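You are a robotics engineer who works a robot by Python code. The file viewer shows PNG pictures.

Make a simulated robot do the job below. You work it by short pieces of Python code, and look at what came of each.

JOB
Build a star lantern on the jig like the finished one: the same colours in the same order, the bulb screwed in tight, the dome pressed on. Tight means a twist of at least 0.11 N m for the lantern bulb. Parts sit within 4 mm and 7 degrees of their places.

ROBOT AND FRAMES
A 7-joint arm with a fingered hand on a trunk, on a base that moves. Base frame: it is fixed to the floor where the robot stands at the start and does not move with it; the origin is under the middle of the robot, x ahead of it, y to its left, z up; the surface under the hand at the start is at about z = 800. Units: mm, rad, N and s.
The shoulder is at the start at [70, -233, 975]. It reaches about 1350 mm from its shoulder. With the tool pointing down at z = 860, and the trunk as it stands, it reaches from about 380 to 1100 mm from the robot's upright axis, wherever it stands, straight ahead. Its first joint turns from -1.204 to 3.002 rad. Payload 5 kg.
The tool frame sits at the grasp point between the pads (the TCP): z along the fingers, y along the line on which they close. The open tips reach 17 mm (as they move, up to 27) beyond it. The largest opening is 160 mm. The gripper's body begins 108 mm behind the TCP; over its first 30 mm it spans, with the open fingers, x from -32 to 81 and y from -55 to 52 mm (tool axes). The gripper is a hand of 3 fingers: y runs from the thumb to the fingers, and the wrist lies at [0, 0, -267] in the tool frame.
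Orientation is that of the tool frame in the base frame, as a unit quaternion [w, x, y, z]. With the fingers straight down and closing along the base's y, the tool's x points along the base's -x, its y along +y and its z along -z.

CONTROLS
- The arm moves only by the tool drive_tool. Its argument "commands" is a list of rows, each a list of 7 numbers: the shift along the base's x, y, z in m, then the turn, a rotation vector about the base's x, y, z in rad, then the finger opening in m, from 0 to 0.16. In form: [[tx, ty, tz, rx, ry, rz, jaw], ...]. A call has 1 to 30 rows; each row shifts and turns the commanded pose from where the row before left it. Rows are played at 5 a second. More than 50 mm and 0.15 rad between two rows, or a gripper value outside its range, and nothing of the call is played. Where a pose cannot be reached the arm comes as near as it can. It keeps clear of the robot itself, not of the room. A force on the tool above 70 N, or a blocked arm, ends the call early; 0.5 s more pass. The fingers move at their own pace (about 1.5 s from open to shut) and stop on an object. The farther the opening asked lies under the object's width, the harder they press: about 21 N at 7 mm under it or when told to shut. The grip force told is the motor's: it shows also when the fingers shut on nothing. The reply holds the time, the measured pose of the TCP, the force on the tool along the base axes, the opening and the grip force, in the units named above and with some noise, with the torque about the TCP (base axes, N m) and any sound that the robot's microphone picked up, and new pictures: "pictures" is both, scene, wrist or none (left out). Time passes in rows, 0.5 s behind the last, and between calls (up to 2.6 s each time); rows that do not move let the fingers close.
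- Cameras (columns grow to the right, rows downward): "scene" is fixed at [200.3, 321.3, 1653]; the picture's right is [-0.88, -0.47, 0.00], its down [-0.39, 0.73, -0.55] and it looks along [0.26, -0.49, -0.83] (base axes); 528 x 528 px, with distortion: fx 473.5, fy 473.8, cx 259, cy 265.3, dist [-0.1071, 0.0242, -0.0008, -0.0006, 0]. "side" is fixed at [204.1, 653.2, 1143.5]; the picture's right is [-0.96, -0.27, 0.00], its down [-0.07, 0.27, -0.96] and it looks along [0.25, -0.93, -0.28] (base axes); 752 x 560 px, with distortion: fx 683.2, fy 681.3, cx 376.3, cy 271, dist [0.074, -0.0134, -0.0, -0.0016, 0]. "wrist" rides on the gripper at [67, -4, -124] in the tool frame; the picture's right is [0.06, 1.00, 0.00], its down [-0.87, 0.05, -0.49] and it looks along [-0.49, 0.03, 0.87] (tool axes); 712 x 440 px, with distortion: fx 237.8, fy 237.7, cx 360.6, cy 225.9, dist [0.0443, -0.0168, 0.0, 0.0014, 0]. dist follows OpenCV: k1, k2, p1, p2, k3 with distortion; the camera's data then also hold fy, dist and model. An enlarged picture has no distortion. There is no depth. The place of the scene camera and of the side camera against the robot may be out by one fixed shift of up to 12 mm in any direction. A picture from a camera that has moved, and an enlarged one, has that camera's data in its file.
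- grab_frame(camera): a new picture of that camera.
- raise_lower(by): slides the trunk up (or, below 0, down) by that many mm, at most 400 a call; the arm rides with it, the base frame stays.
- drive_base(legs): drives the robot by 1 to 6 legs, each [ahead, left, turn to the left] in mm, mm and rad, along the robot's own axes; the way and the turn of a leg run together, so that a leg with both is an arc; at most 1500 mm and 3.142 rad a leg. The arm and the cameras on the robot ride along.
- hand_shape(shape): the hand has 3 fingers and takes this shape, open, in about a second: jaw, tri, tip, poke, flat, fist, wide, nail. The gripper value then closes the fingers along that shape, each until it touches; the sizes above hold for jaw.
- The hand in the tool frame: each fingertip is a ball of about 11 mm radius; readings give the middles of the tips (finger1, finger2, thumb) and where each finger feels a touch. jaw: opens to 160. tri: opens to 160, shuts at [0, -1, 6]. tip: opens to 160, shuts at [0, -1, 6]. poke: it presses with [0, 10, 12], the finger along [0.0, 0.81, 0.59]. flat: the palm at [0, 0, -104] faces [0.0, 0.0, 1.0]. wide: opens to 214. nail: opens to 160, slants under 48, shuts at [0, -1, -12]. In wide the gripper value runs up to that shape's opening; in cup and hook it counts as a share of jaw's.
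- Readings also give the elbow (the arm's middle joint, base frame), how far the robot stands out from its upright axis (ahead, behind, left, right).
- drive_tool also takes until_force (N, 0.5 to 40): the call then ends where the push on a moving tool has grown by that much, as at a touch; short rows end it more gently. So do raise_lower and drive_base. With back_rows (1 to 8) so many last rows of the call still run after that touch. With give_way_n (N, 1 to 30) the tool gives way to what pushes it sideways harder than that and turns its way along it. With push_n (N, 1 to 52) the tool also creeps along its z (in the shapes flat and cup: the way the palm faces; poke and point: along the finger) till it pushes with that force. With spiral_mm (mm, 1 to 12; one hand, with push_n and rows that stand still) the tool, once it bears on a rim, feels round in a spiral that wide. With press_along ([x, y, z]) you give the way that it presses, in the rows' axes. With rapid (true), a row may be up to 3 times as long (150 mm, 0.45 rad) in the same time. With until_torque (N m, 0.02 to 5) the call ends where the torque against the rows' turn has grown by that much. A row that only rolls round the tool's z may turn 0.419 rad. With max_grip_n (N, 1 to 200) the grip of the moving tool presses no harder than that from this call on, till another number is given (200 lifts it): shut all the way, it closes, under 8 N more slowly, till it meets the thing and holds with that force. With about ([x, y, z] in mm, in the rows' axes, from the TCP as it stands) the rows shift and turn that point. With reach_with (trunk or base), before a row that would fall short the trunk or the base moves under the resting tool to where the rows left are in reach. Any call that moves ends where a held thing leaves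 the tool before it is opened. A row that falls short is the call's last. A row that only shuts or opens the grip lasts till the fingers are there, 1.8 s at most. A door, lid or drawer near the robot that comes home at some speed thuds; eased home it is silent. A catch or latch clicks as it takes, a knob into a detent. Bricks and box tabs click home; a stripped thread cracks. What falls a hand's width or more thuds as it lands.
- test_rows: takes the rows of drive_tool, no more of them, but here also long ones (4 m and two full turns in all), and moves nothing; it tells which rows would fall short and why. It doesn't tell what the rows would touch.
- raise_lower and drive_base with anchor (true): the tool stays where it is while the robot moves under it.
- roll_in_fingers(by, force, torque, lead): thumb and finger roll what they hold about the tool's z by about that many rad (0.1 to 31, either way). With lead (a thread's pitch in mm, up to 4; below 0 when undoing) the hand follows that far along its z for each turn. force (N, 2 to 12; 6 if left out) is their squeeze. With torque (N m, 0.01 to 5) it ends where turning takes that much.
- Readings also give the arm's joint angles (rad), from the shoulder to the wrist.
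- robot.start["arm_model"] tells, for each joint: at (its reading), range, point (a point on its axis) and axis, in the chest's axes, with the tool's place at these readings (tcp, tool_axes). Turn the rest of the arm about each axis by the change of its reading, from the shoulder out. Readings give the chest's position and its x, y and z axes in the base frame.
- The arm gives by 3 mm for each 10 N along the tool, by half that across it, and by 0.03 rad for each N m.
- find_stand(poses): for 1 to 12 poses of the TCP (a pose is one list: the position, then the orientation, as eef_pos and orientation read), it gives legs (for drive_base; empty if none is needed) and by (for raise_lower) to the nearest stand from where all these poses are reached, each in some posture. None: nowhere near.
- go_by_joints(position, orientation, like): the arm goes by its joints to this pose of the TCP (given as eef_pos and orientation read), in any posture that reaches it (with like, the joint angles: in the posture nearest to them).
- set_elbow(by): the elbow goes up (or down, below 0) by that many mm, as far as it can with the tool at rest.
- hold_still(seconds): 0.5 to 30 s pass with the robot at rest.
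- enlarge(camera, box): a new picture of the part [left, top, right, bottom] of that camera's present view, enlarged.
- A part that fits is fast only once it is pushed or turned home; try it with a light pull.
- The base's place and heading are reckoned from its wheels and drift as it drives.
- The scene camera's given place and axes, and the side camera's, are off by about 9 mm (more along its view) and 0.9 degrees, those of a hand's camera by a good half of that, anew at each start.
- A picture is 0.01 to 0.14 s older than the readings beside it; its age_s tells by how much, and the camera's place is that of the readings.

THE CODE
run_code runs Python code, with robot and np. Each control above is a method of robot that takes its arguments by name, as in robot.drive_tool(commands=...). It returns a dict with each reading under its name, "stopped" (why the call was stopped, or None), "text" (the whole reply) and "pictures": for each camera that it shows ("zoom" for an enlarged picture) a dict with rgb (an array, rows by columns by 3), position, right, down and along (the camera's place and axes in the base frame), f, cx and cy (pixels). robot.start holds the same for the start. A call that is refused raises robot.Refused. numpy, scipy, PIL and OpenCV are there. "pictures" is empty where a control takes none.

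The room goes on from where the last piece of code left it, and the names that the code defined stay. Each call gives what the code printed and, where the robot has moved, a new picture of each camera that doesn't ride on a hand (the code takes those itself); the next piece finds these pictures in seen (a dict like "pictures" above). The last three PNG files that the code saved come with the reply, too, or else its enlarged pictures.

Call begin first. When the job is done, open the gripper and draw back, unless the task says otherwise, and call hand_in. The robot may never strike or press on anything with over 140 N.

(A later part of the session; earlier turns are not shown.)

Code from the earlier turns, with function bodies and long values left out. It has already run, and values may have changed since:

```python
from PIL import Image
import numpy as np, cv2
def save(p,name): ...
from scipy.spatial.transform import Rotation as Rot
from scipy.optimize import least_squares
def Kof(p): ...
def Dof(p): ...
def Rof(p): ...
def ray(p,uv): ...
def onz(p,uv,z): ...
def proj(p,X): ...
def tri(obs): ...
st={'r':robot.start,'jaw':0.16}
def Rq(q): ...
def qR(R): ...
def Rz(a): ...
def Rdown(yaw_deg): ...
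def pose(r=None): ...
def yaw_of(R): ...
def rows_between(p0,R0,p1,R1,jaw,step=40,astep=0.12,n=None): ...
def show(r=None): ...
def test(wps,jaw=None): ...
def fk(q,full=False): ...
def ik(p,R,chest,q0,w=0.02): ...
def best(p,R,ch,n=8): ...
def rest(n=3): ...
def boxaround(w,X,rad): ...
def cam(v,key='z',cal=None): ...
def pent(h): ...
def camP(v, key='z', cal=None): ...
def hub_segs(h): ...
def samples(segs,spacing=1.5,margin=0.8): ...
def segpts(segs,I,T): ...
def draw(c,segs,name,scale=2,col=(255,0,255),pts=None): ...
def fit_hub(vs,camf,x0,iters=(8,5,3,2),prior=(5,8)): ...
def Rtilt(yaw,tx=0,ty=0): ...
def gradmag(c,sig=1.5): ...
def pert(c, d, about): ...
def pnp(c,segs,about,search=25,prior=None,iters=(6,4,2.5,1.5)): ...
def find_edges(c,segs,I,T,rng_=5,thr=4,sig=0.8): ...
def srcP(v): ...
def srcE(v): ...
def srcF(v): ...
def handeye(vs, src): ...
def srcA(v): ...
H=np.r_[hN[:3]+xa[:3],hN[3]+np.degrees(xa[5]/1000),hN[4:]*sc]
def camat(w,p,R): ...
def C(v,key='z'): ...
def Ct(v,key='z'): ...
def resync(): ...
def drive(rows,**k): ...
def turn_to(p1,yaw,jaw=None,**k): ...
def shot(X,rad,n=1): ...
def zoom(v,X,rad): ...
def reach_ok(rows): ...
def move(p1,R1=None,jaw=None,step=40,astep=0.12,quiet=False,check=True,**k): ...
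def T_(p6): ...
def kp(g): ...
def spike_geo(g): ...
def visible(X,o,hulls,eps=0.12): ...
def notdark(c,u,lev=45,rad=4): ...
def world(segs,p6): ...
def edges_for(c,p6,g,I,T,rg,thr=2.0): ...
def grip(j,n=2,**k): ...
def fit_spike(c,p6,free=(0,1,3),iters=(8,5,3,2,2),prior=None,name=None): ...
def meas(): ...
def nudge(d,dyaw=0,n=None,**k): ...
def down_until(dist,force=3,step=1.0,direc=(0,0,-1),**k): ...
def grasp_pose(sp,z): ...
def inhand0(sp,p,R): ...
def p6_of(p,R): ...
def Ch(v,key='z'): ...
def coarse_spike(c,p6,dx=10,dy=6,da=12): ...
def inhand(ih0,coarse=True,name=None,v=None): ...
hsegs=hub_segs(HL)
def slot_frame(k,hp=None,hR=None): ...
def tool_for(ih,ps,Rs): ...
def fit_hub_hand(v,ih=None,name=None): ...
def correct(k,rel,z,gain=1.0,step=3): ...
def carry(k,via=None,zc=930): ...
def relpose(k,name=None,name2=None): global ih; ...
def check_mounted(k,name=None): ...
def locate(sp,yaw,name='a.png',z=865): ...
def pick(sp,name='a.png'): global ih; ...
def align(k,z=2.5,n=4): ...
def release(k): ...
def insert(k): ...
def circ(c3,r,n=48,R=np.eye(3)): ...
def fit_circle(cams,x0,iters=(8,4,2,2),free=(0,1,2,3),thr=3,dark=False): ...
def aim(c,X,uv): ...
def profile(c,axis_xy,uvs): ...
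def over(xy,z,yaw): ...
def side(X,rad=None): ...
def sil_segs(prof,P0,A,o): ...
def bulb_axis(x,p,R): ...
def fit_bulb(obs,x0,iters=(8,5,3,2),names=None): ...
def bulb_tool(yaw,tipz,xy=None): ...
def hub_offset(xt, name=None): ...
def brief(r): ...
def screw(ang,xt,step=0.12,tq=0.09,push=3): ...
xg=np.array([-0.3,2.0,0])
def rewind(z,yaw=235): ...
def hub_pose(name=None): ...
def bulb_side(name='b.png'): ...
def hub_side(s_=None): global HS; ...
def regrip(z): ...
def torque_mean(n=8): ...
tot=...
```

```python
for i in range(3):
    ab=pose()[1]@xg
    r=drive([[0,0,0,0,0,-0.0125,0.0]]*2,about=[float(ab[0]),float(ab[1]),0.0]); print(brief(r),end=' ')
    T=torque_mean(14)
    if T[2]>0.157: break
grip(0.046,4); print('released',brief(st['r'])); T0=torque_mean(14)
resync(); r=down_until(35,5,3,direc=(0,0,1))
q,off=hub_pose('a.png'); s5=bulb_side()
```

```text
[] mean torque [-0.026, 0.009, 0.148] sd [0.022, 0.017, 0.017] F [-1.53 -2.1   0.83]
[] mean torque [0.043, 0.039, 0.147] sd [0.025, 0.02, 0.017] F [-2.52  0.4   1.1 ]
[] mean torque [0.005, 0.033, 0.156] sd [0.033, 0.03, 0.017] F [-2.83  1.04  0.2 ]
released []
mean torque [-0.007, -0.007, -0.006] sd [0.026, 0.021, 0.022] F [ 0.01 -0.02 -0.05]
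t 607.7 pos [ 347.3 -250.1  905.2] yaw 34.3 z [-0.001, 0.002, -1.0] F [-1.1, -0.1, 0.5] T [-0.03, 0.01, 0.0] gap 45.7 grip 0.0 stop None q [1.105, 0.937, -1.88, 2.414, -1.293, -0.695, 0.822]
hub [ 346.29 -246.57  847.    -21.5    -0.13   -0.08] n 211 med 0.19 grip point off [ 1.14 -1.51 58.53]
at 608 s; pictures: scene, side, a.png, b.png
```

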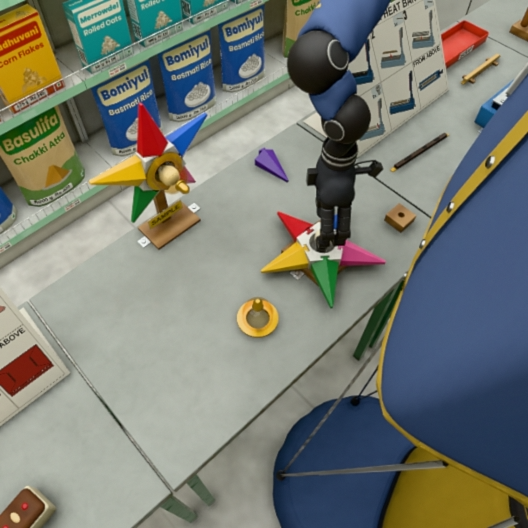

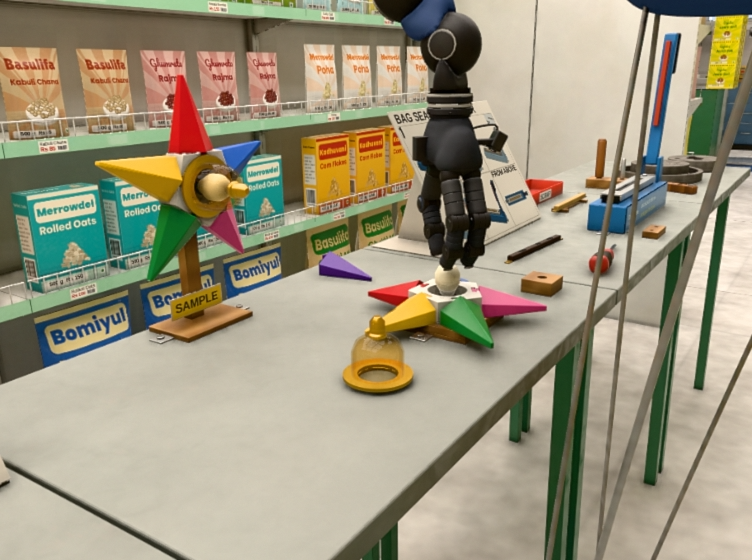

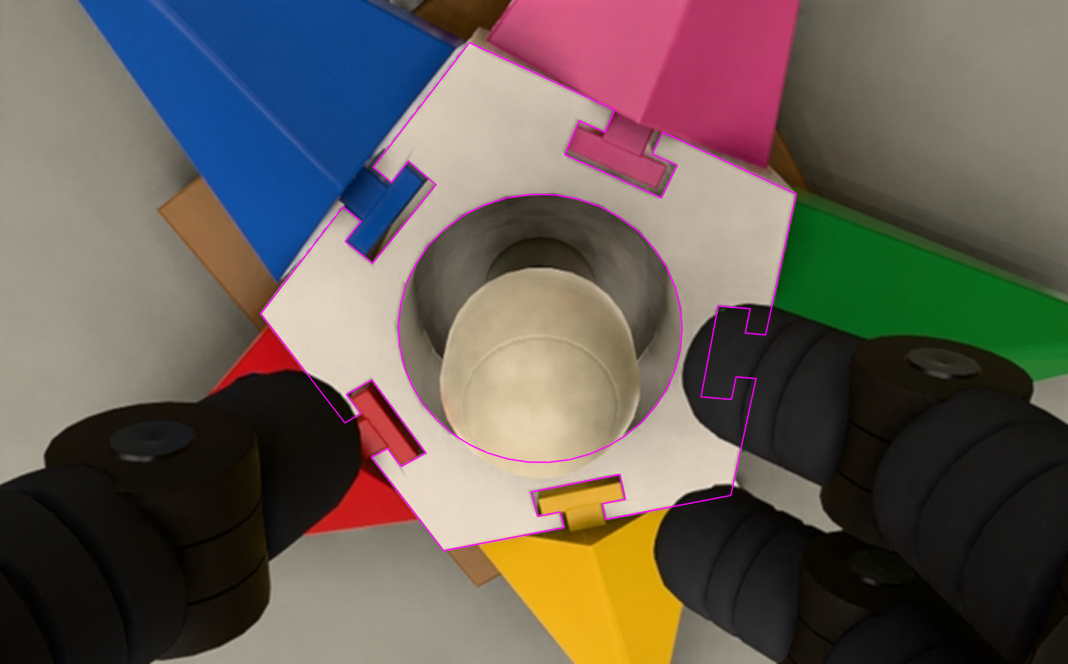

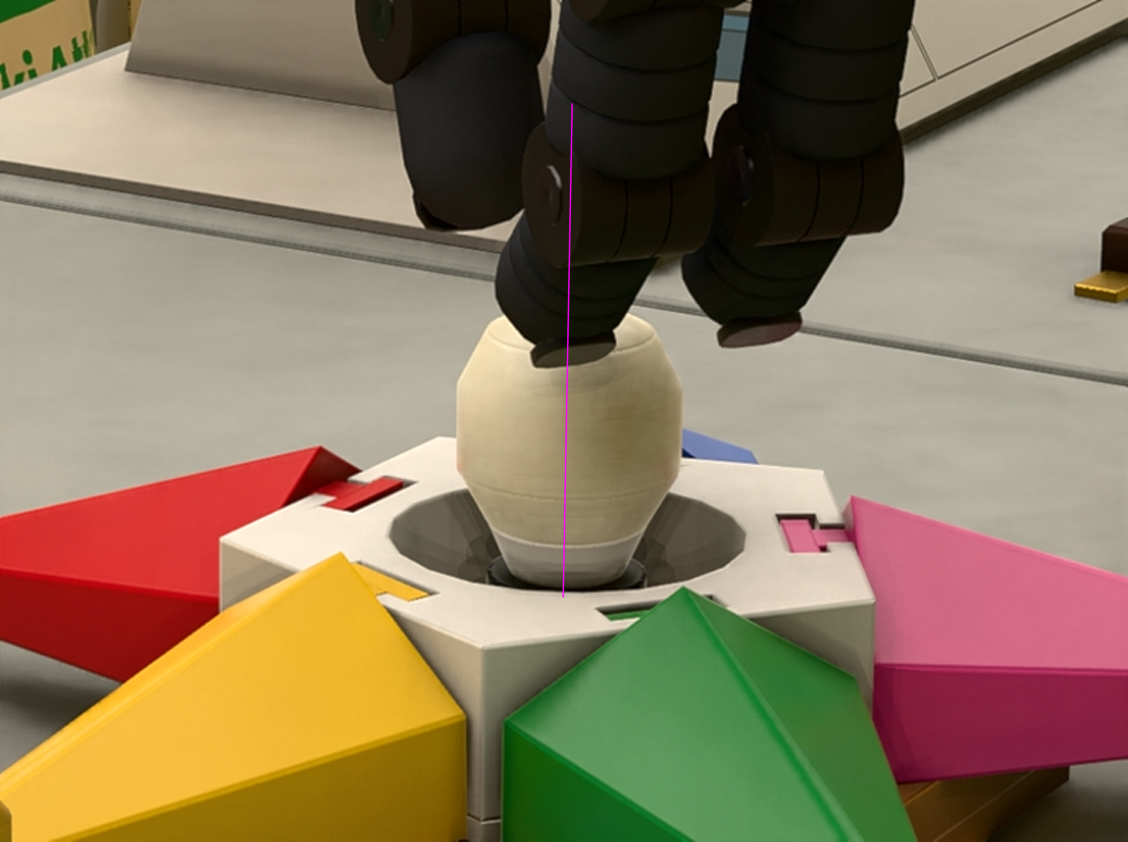

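```python
H[:2]=[346.0,-246.9]; H[3]=-21.4
move([*st['cp'][:2],925],step=15)
DM=np.array([392.6,-45.8,840])
sd=side(DM,75); save(sd,'a.png')
dv=[]
for p,y in [((430,-100,925),125),((440,-10,925),220),((400,-45,925),100)]:
    turn_to(p,y,jaw=0.09); dv.append(shot(DM-[0,0,5],62))
save(dv[0]['z'],'b.png');save(dv[2]['z'],'c.png')
```

```text
t 609.1 pos [ 347.3 -250.6  926.8] yaw 34.3 z [-0.001, 0.002, -1.0] F [0.2, 0.1, -0.4] T [-0.02, -0.01, 0.04] gap 45.7 grip 0.2 stop None q [1.201, 0.925, -1.953, 2.456, -1.288, -0.665, 0.88]
t 611.9 pos [ 429.6 -100.   924.9] yaw 124.8 z [-0.001, 0.003, -1.0] F [0.0, 0.9, 0.3] T [-0.01, 0.02, 0.0] gap 89.3 grip 0.1 stop None q [1.379, 0.52, -2.037, 2.288, -1.239, -0.494, -0.456]
t 615.2 pos [437.9 -12.2 923.9] yaw -140.1 z [-0.01, -0.002, -1.0] F [0.6, -0.4, -0.7] T [-0.02, 0.01, -0.01] gap 89.3 grip 0.1 stop None q [1.426, 0.305, -2.066, 2.194, -1.199, -0.415, -1.995]
t 619.7 pos [399.3 -45.5 925.3] yaw 99.7 z [0.004, 0.007, -1.0] F [-0.3, -1.0, -1.4] T [0.02, 0.01, 0.02] gap 89.3 grip 0.1 stop None q [1.381, 0.367, -2.061, 2.297, -1.25, -0.508, 0.154]
at 620 s; pictures: scene, side, a.png, b.png, c.png
```

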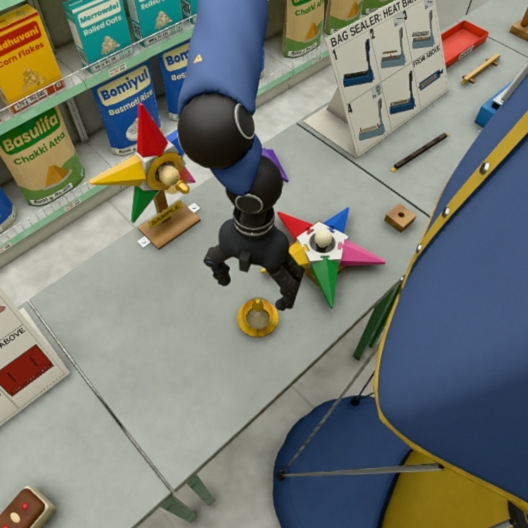

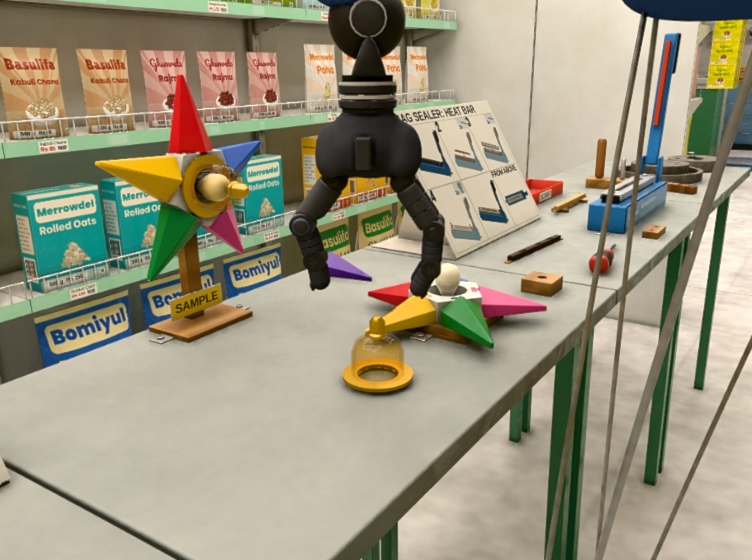

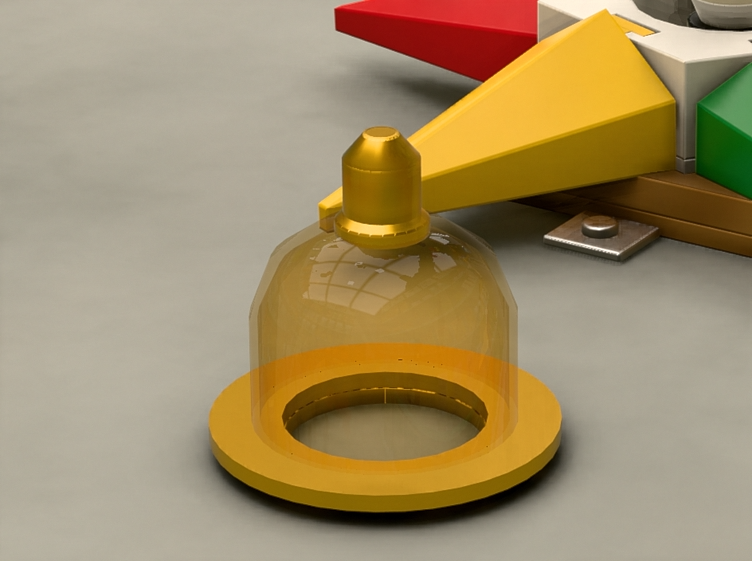

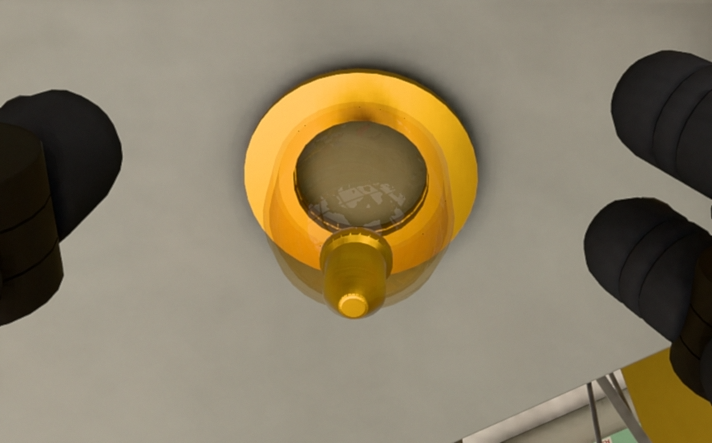

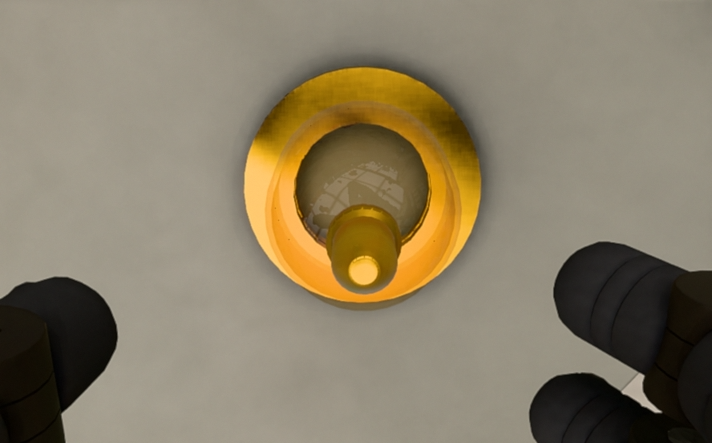

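```python
dc=[C(v) for v in dv]
print('knob top',tri([(dc[0],(353,306)),(dc[2],(363,271)),(sd,(381,132))]))
fl_=fit_circle(dc,[392.6,-45.8,809,40],iters=(8,5,3,2))
inn=fit_circle(dc,[*fl_[:2],809,23],iters=(6,3,2))
print(profile(sd,fl_[:2],[(381,132),(342,160),(420,160),(343,208),(421,208),(334,224),(431,224),(276,250),(490,250),(250,306),(517,306),(252,420),(516,420),(209,420),(562,422)]))
ax=fl_[:2]
draw(sd,np.concatenate([circ([*ax,fl_[2]],fl_[3]),circ([*ax,fl_[2]-4],fl_[3]),circ([*ax,799.5],23),circ([*ax,fl_[2]],23)]),'a.png',scale=1.5)
```

```text
knob top (array([392.03, -46.39, 876.67]), [0.41338081889600026, 0.1908501247300106, 0.2548294537223204])
circle [392.48 -46.28 807.31  40.97] 113 med 0.22
circle [392.38 -46.25 807.16  23.78] 111 med 0.21
[[  0.72 876.71]
 [ -8.21 870.07]
 [  9.47 869.82]
 [ -8.16 858.39]
 [  9.6  858.14]
 [-10.28 854.51]
 [ 11.84 854.19]
 [-23.63 848.31]
 [ 25.28 847.6 ]
 [-29.9  834.54]
 [ 31.44 833.64]
 [-30.11 805.88]
 [ 31.18 804.98]
 [-40.08 806.03]
 [ 41.87 804.31]]
at 620 s; pictures: a.png
```

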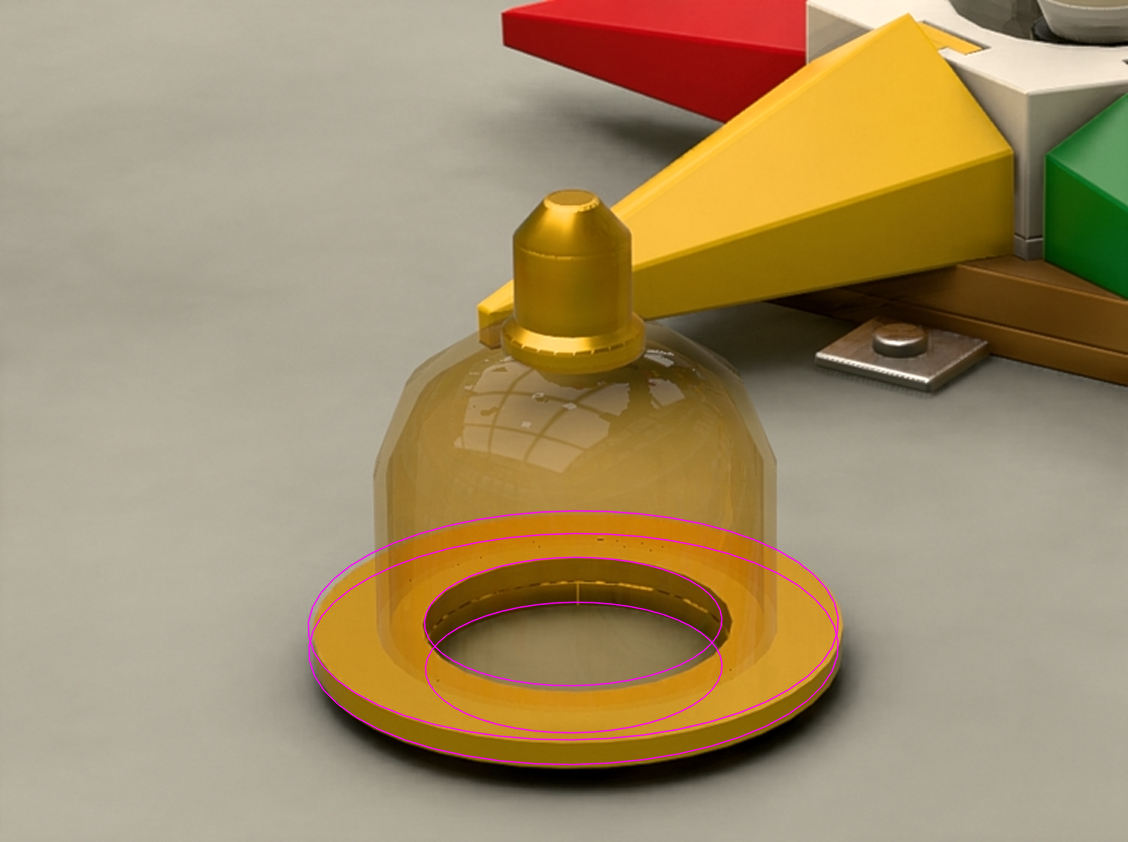

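```python
DX=np.array([392.3,-46.3]); yoff=0.9
turn_to(over(DX,870,100),100,jaw=0.08,step=15)
v=shot([*DX,820],55); f2=fit_circle([C(v)],[*DX,807.2,23.78],free=(0,1),iters=(6,3,2))
err=over(f2[:2],870,100)-srcA(v)[0]; print(err); assert np.abs(err).max()<6
nudge(err); r=down_until(38.5,3,2.0); assert not r['stopped']
v=shot([*DX,820],55); f2=fit_circle([C(v)],[*DX,807.2,23.78],free=(0,1),iters=(6,3,2))
err=over(f2[:2],831.5,100)-srcA(v)[0]; print(err); assert np.abs(err).max()<4
nudge(err*0.8)
grip(0.066,2); r=grip(0.0,6,max_grip_n=10); print(r['finger_gap'],r['grip_force'],r['fingertips'],r.get('touch'),r.get('mean force'))
r=down_until(25,5,2.5,direc=(0,0,1))
v=shot(st['cp']+[0,0,-10],58); save(v['z'],'a.png'); sd2=side(st['cp']+[0,0,5],75); save(sd2,'b.png')
```

```text
t 621.3 pos [390.5 -47.2 870.6] yaw 99.8 z [0.001, 0.007, -1.0] F [0.1, 0.1, -0.6] T [0.01, -0.03, 0.0] gap 79.0 grip 0.0 stop None q [1.302, 0.368, -2.107, 2.218, -1.19, -0.583, 0.065]
circle [392.04 -46.8  807.2   23.78] 37 med 0.12
[ 1.31  0.26 -1.01]
t 626.5 pos [394.9 -46.  831.4] yaw 99.8 z [0.002, 0.009, -1.0] F [0.5, 0.5, 0.3] T [0.01, -0.01, -0.01] gap 79.2 grip 0.0 stop None q [1.244, 0.375, -2.119, 2.147, -1.141, -0.618, -0.021]
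circle [392.63 -46.57 807.2   23.78] 43 med 0.22
[-1.45 -0.85 -0.27]
52.7 9.4 [[14.9, 36.9, 6.3], [-15.1, 36.0, 5.1], [0.0, -38.6, 3.9]] [[14.1, 28.9, 6.1], [-12.0, 29.9, 5.6], [2.1, -28.7, 4.2]] [-0.15, 0.05, 0.1]
t 633.0 pos [392.6 -47.4 857.1] yaw 99.8 z [0.003, 0.01, -1.0] F [0.8, 0.3, -0.5] T [0.01, 0.02, 0.0] gap 52.7 grip 10.1 stop None q [1.285, 0.372, -2.117, 2.196, -1.168, -0.599, 0.033]
at 634 s; pictures: scene, side, a.png, b.png
```

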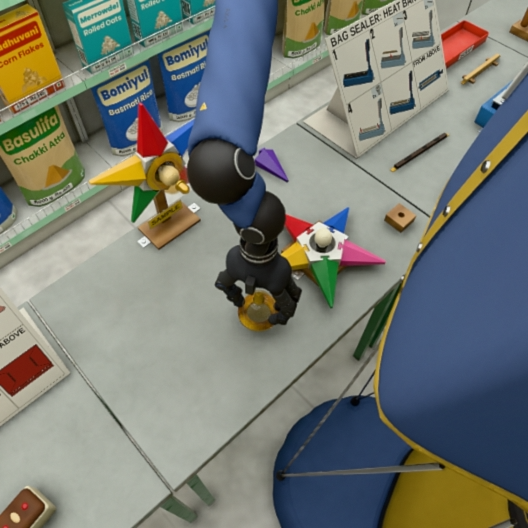

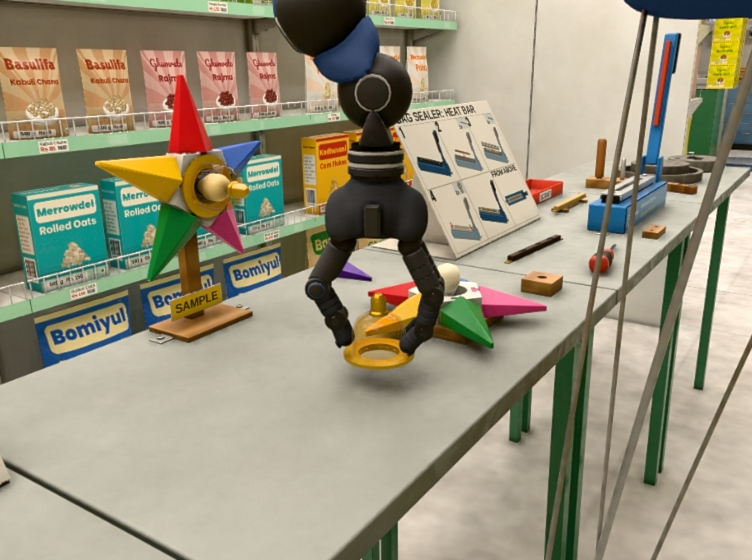

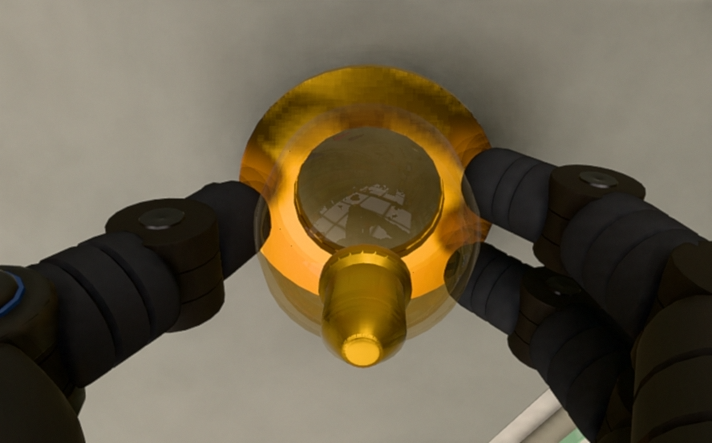

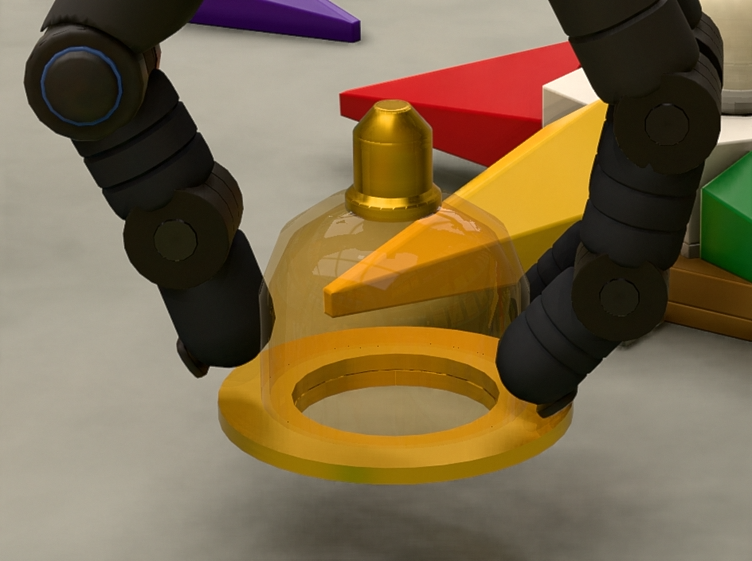

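```python
def dome_segs(x,p,R):
    P0,A=bulb_axis(x,p,R); Rb=Rot.align_vectors([A],[[0,0,1]])[0].as_matrix()
    return np.concatenate([circ(P0,40.97,R=Rb),circ(P0,23.78,R=Rb)]),P0,A
def fit_dome(obs,x0,names):
    # obs: (camera, p, R, knob-top pixel); x = centre of the flange's top face in the tool frame, and the lean
    x=np.r_[x0,np.zeros(3)]; I=np.arange(96);T=np.full(96,.5)
    P=lambda x,i:(obs[i][1]+(x[5:8] if i else 0),obs[i][2])
    for rg in (8,5,3,2):
        E=[]
        for i,ob in enumerate(obs):
            e,n,ok=find_edges(ob[0],dome_segs(x,*P(x,i))[0],I,T,rg,thr=3); E.append((e,n,ok&notdark(ob[0],e,lev=50)))
        def f(x):
            o_=[x[5:]/0.4]
            for i,ob in enumerate(obs):
                sg,P0,A=dome_segs(x,*P(x,i)); e,n,ok=E[i]
                o_+=[((proj(ob[0],segpts(sg,I,T))-e)*n).sum(1)[ok]]+[(proj(ob[0],[P0+A*69.5])[0]-ob[3])]*6
            return np.concatenate(o_)
        s=least_squares(f,x,loss='soft_l1',f_scale=0.6);x=s.x
    print(x,np.median(np.abs(s.fun)))
    for i,ob in enumerate(obs):
        sg,P0,A=dome_segs(x,*P(x,i)); draw(ob[0],sg,names[i],scale=1.5,pts=[P0+A*69.5])
    return x[:5]
p,R=srcA(v)
xd=fit_dome([(C(v),p,R,(362,351)),(sd2,p,R,(393.5,105))],[0,0.9,24.3,0,0],['a.png','b.png'])
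```

```text
[ 1.01  1.88 23.4  -0.22 -0.19 -0.49  1.96  0.01] 0.18386973973210152
at 634 s; pictures: a.png, b.png
```

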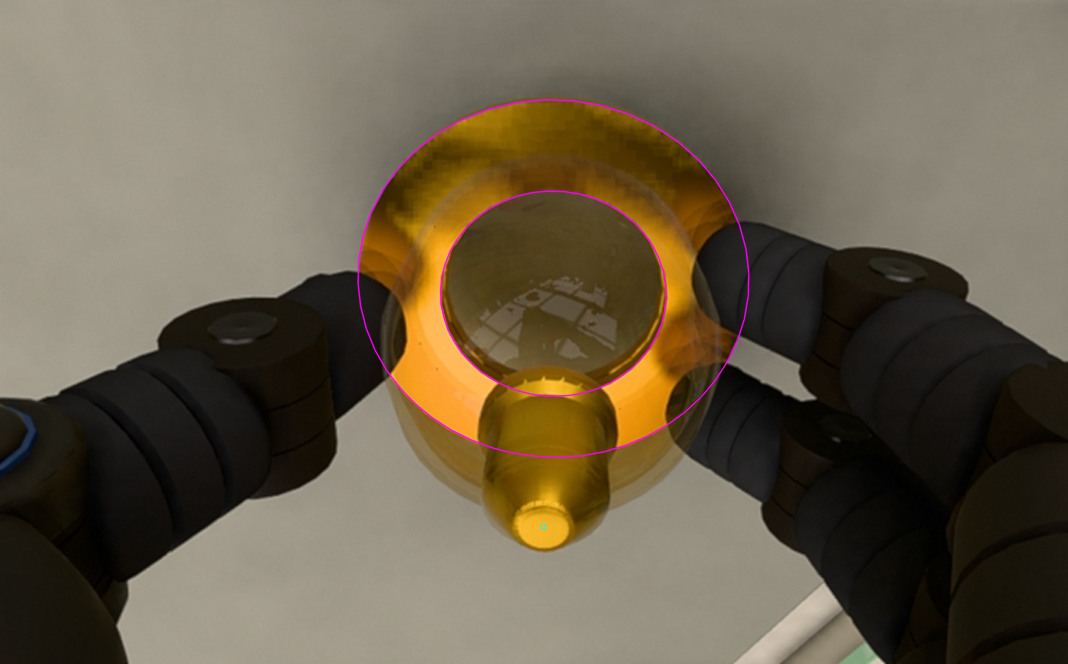

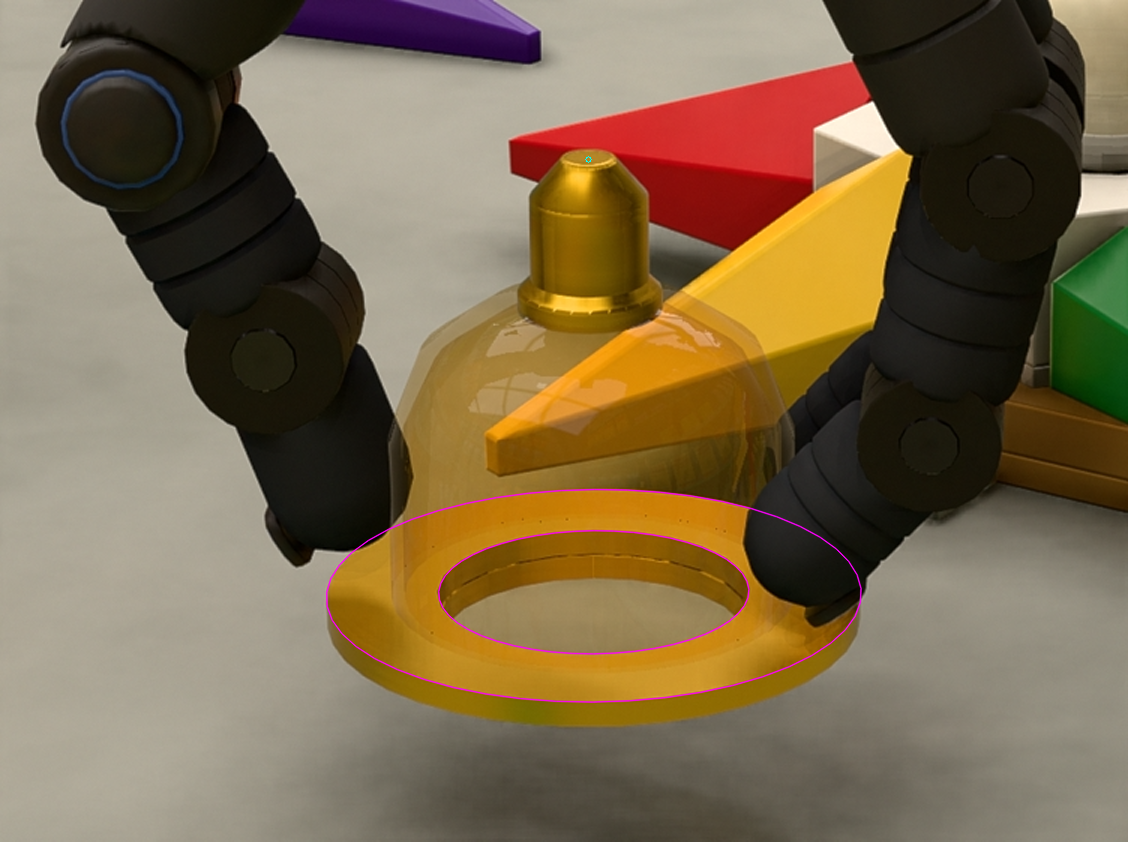

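```python
def dome_tool(yaw,zb):
    R=Rdown(yaw); P0,A=bulb_axis(xd,np.zeros(3),R); R=Rot.align_vectors([[0,0,1]],[A])[0].as_matrix()@R
    return np.r_[H[:2],zb+7.7]-R@xd[:3],R
move([*st['cp'][:2],932],step=20)
pt,Rt=dome_tool(100,901); move(pt,Rt,step=25)
v=shot(H[:3],60); p,R=srcA(v); off=p+R@xd[:3]-H[:3]; print('off',off); save(v['z'],'c.png')
nudge([-off[0],-off[1],0])
r=down_until(49,3,2.0)
v=shot(H[:3],62); p,R=srcA(v); print('off',p+R@xd[:3]-H[:3]); 
sg,P0,A=dome_segs(xd,p,R); Wh=world(hsegs,[*H[:4],0,0])
draw(C(v),np.concatenate([sg,Wh]),'a.png',scale=1.5)
s_=side(np.array([346,-248,870.]),70); draw(s_,np.concatenate([sg,Wh,circ(H[:3],27.9)]),'b.png',scale=1.5)
```

```text
t 634.8 pos [393.8 -47.1 934.5] yaw 99.8 z [0.001, 0.004, -1.0] F [0.6, 0.2, -0.7] T [0.0, 0.02, -0.01] gap 52.7 grip 10.3 stop None q [1.388, 0.36, -2.056, 2.314, -1.267, -0.501, 0.178]
t 637.1 pos [ 346.5 -244.9  933.3] yaw 99.8 z [0.001, 0.007, -1.0] F [-0.2, 0.3, -0.6] T [0.01, -0.02, 0.0] gap 52.7 grip 10.2 stop None q [1.381, 0.857, -2.176, 2.466, -1.145, -0.654, -0.237]
off [-2.02 -0.39 63.59]
t 643.5 pos [ 349.  -246.5  883.1] yaw 99.8 z [0.007, 0.012, -1.0] F [0.0, -0.2, -0.4] T [0.0, -0.03, 0.01] gap 52.7 grip 9.5 stop None q [1.297, 0.86, -2.187, 2.382, -1.052, -0.712, -0.36]
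off [ 1.29  0.49 11.81]
at 644 s; pictures: scene, side, c.png, a.png, b.png
```

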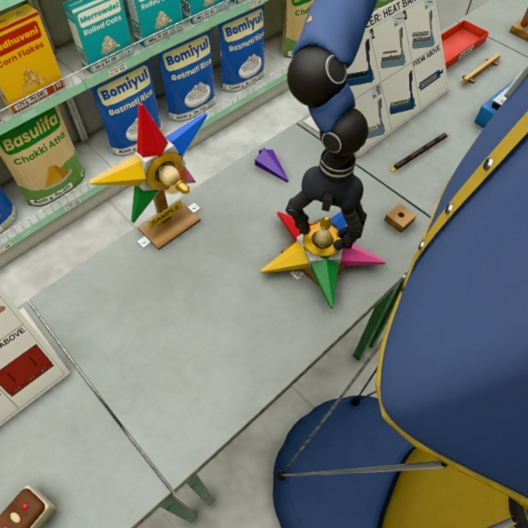

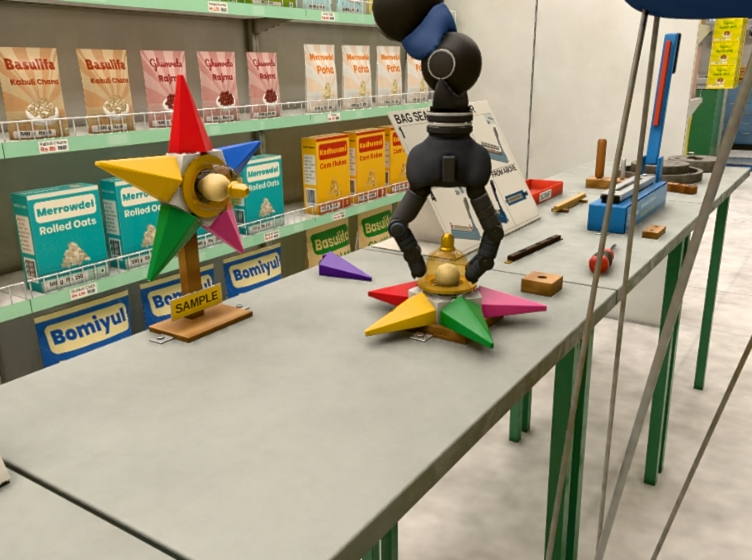

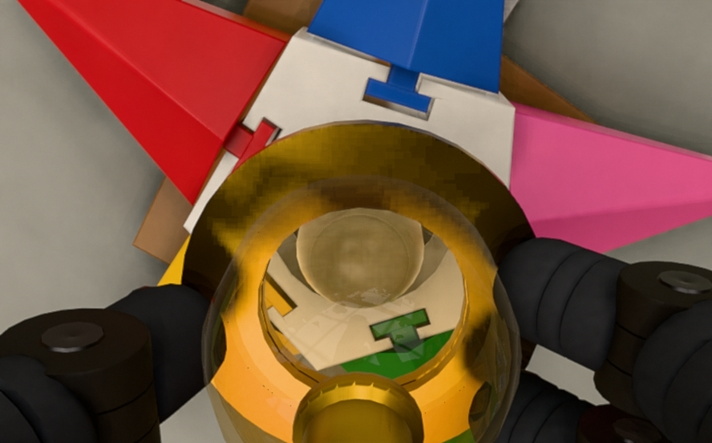

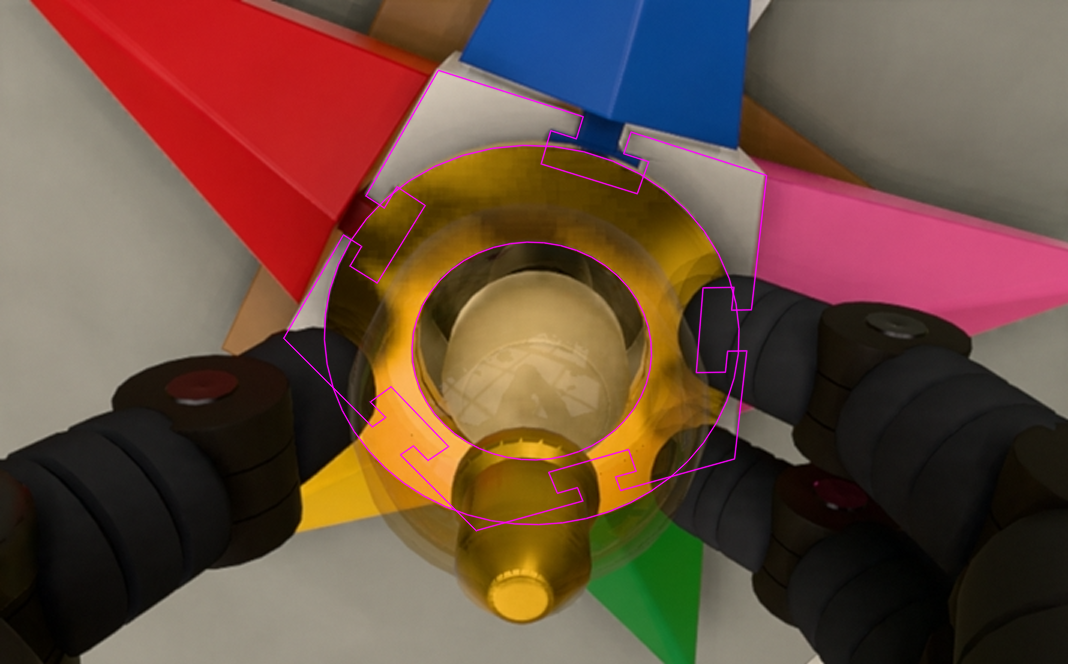

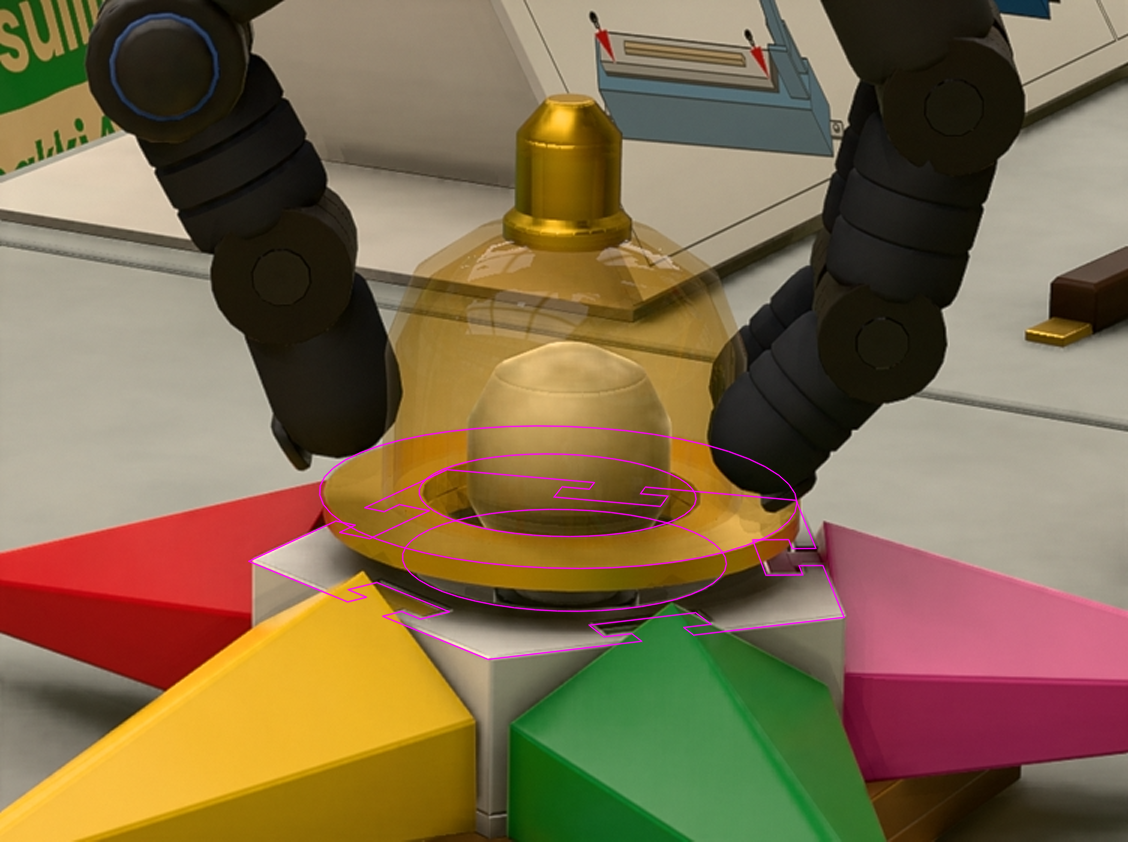

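```python
nudge([-1.3,-0.5,0])
v=shot(H[:3],62); p,R=srcA(v); print('off',p+R@xd[:3]-H[:3])
r=down_until(12,4,0.6); print(brief(r))
def dome_look():
    v=shot(H[:3],62); p,R=srcA(v); print('off',p+R@xd[:3]-H[:3],'F',st['r']['mean force'],st['r']['torque'])
    sg,P0,A=dome_segs(xd,p,R)
    s_=side(np.array([346,-248,870.]),70); save(s_,'c.png'); draw(C(v),np.concatenate([sg,Wh]),'a.png',scale=1.5)
    return v,s_
v,s_=dome_look()
```

```text
off [ 0.27  0.21 12.16]
t 649.1 pos [ 348.2 -245.6  874.9] yaw 99.8 z [0.006, 0.01, -1.0] F [-2.3, -0.2, 1.3] T [-0.01, -0.01, 0.02] gap 52.7 grip 10.1 stop stopped in row 18: the force on the tool changed by as much as was asked; the commanded pose now lies on the row's line, as far along as the tool got q [1.281, 0.86, -2.185, 2.367, -1.04, -0.716, -0.375]
['heard: snap', "stopped in row 18: the force on the tool changed by as much as was asked; the commanded pose now lies on the row's line, as far along as the tool got"]
off [ 0.6  -0.35  5.21] F [-2.08, -1.1, 1.41] [-0.01, 0.03, 0.02]
at 650 s; pictures: scene, side, c.png, a.png
```

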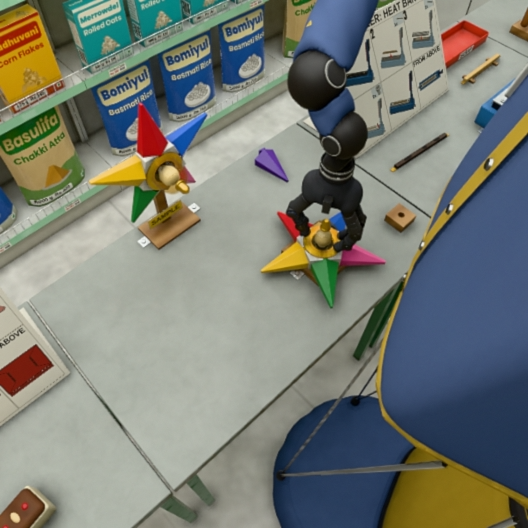

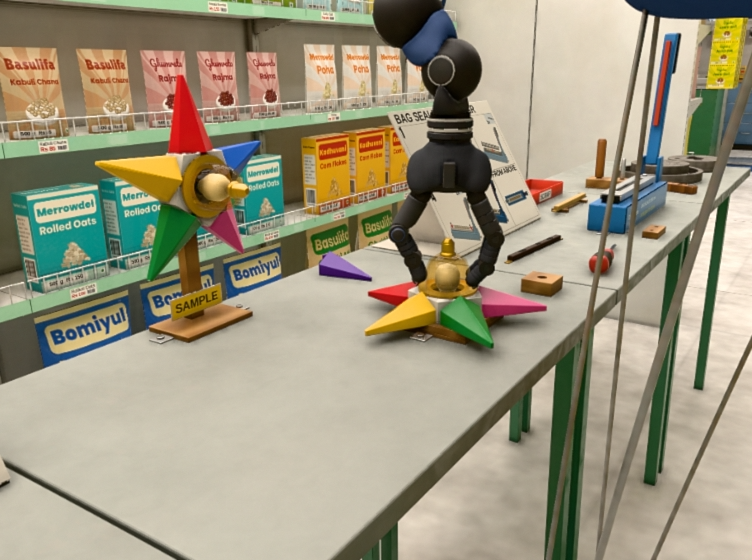

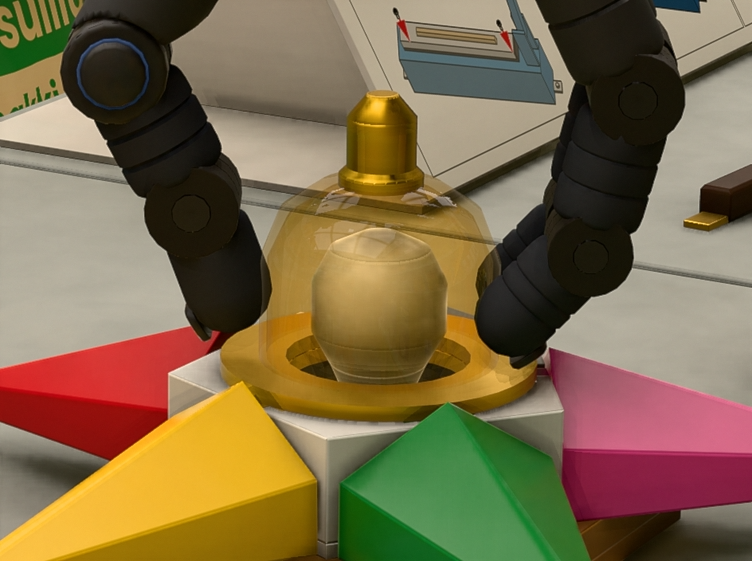

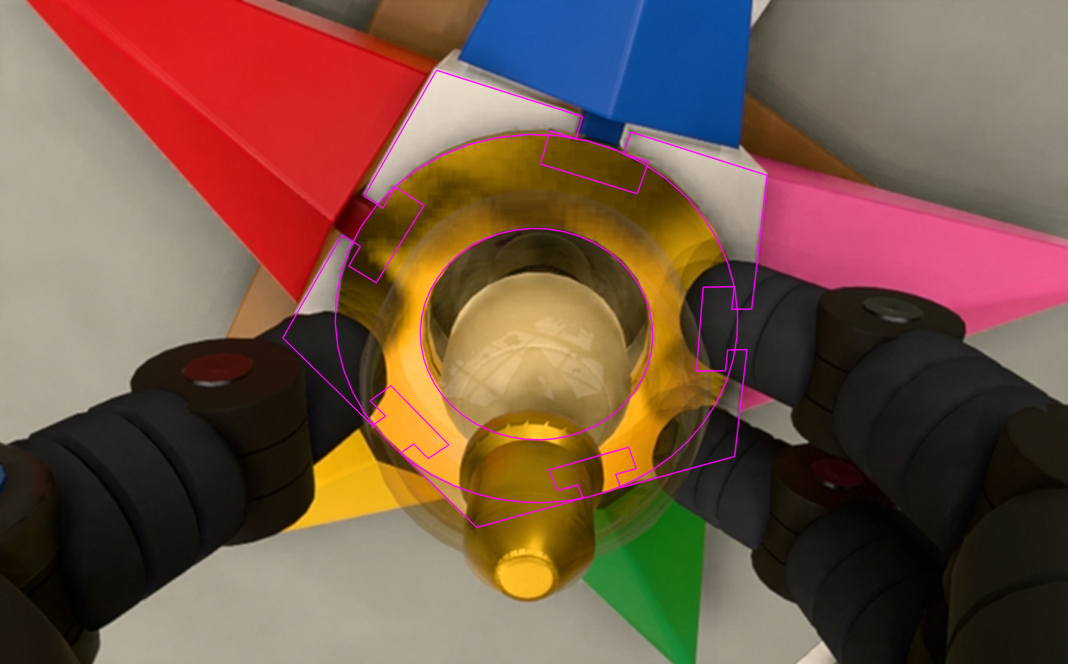

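```python
nudge([-0.5,0,0])
r=drive([[0,0,0,0,0,0,0.0]]*10,push_n=10); show(); print(brief(r),r.get('mean force'))
p0=meas()[0]
r=down_until(2.0,30,0.5,direc=(0,0,1)); r=robot.hold_still(seconds=1.5); print('F',r['mean force'],meas()[0]-p0)
sA=side(np.array([346,-248,855.]),63)
for i in range(3):
    r=drive([[0,0,0.0005,0,0,0,0.0]]*2); r=robot.hold_still(seconds=1.5); print('F',r['mean force'],meas()[0]-p0,brief(st['r']))
    if r['mean force'][2]<-2.5: break
sB=side(np.array([346,-248,855.]),63)
Image.fromarray(np.concatenate([sA['rgb'],sB['rgb']],1).astype(np.uint8)).save('a.png')
```

```text
t 652.2 pos [ 347.4 -245.3  873.2] yaw 99.8 z [0.006, 0.01, -1.0] F [-1.7, -0.3, 8.5] T [-0.04, 0.07, 0.01] gap 53.2 grip 10.0 stop None q [1.279, 0.862, -2.183, 2.365, -1.038, -0.716, -0.38]
[] [-1.92, -0.35, 8.3]
t 653.7 pos [ 347.2 -245.3  873.4] yaw 99.8 z [0.009, 0.011, -1.0] F [-1.9, -0.9, 4.4] T [-0.03, 0.07, 0.03] gap 52.9 grip 9.8 stop None q [1.279, 0.862, -2.183, 2.367, -1.04, -0.717, -0.379]
F [-1.83, -0.17, 4.61] [-0.17  0.    0.2 ]
F [-0.2, 1.23, 4.38] [-0.27 -0.11  0.5 ] []
F [0.43, 2.78, 1.46] [-0.57 -0.67  1.42] []
F [-0.7, 2.11, 0.97] [-0.17 -0.59  1.46] []
at 663 s; pictures: scene, side, a.png
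```

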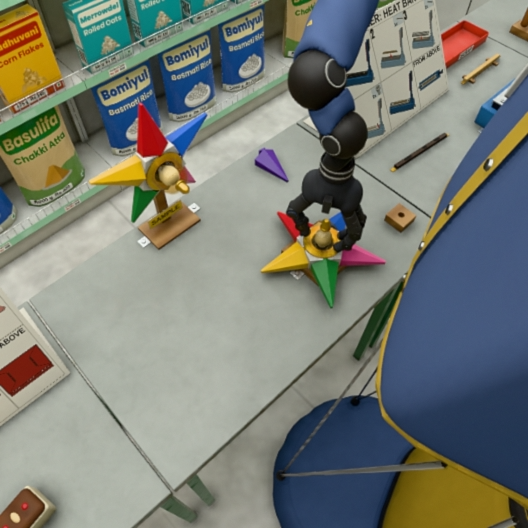

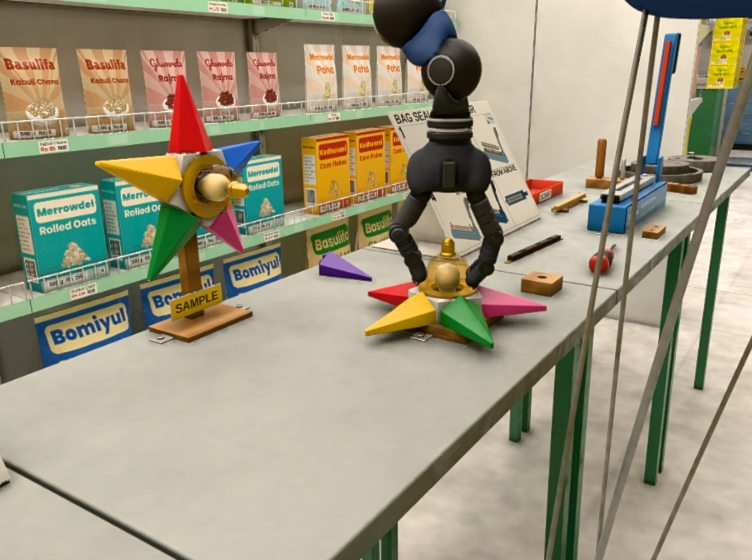

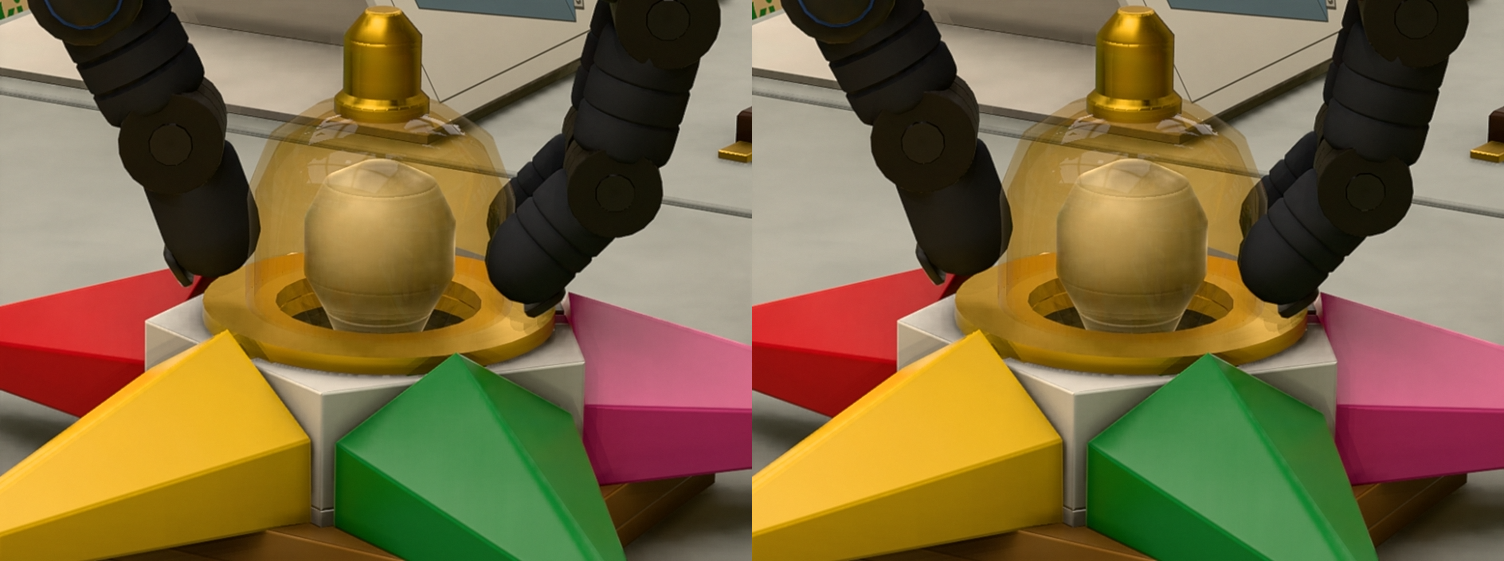

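```python
up=0
for i in range(4):
    r=drive([[0,0,0.0004,0,0,0,0.0]]*2); b=brief(r); up+=0.8; r=robot.hold_still(seconds=2); print('F',r['mean force'],meas()[0]-p0,b)
    if r['mean force'][2]<-1.6: break
sB=side(np.array([346,-248,855.]),63)
Image.fromarray(np.concatenate([sA['rgb'],sB['rgb']],1).astype(np.uint8)).save('a.png')
def shift(a,b,box):
    l,t,r_,b_=box; A=cv2.cvtColor(a.astype(np.uint8),cv2.COLOR_RGB2GRAY).astype(np.float32); B=cv2.cvtColor(b.astype(np.uint8),cv2.COLOR_RGB2GRAY).astype(np.float32)
    m=cv2.matchTemplate(B[t-min(t,15):b_+15,l-15:r_+15],A[t:b_,l:r_],cv2.TM_CCOEFF_NORMED); j=np.unravel_index(m.argmax(),m.shape); return j[1]-15,j[0]-min(t,15)
print('knob',shift(sA['rgb'],sB['rgb'],(330,20,435,125)),'hub',shift(sA['rgb'],sB['rgb'],(290,378,370,420)),'bulb',shift(sA['rgb'],sB['rgb'],(300,150,460,230)))
```

```text
F [1.14, 0.16, -1.11] [-0.17  0.42  1.89] []
F [-0.78, 0.31, -2.59] [ 0.39 -0.68  3.22] []
knob (np.int64(0), np.int64(-5)) hub (np.int64(-1), np.int64(-6)) bulb (np.int64(0), np.int64(-4))
at 670 s; pictures: scene, side, a.png
```

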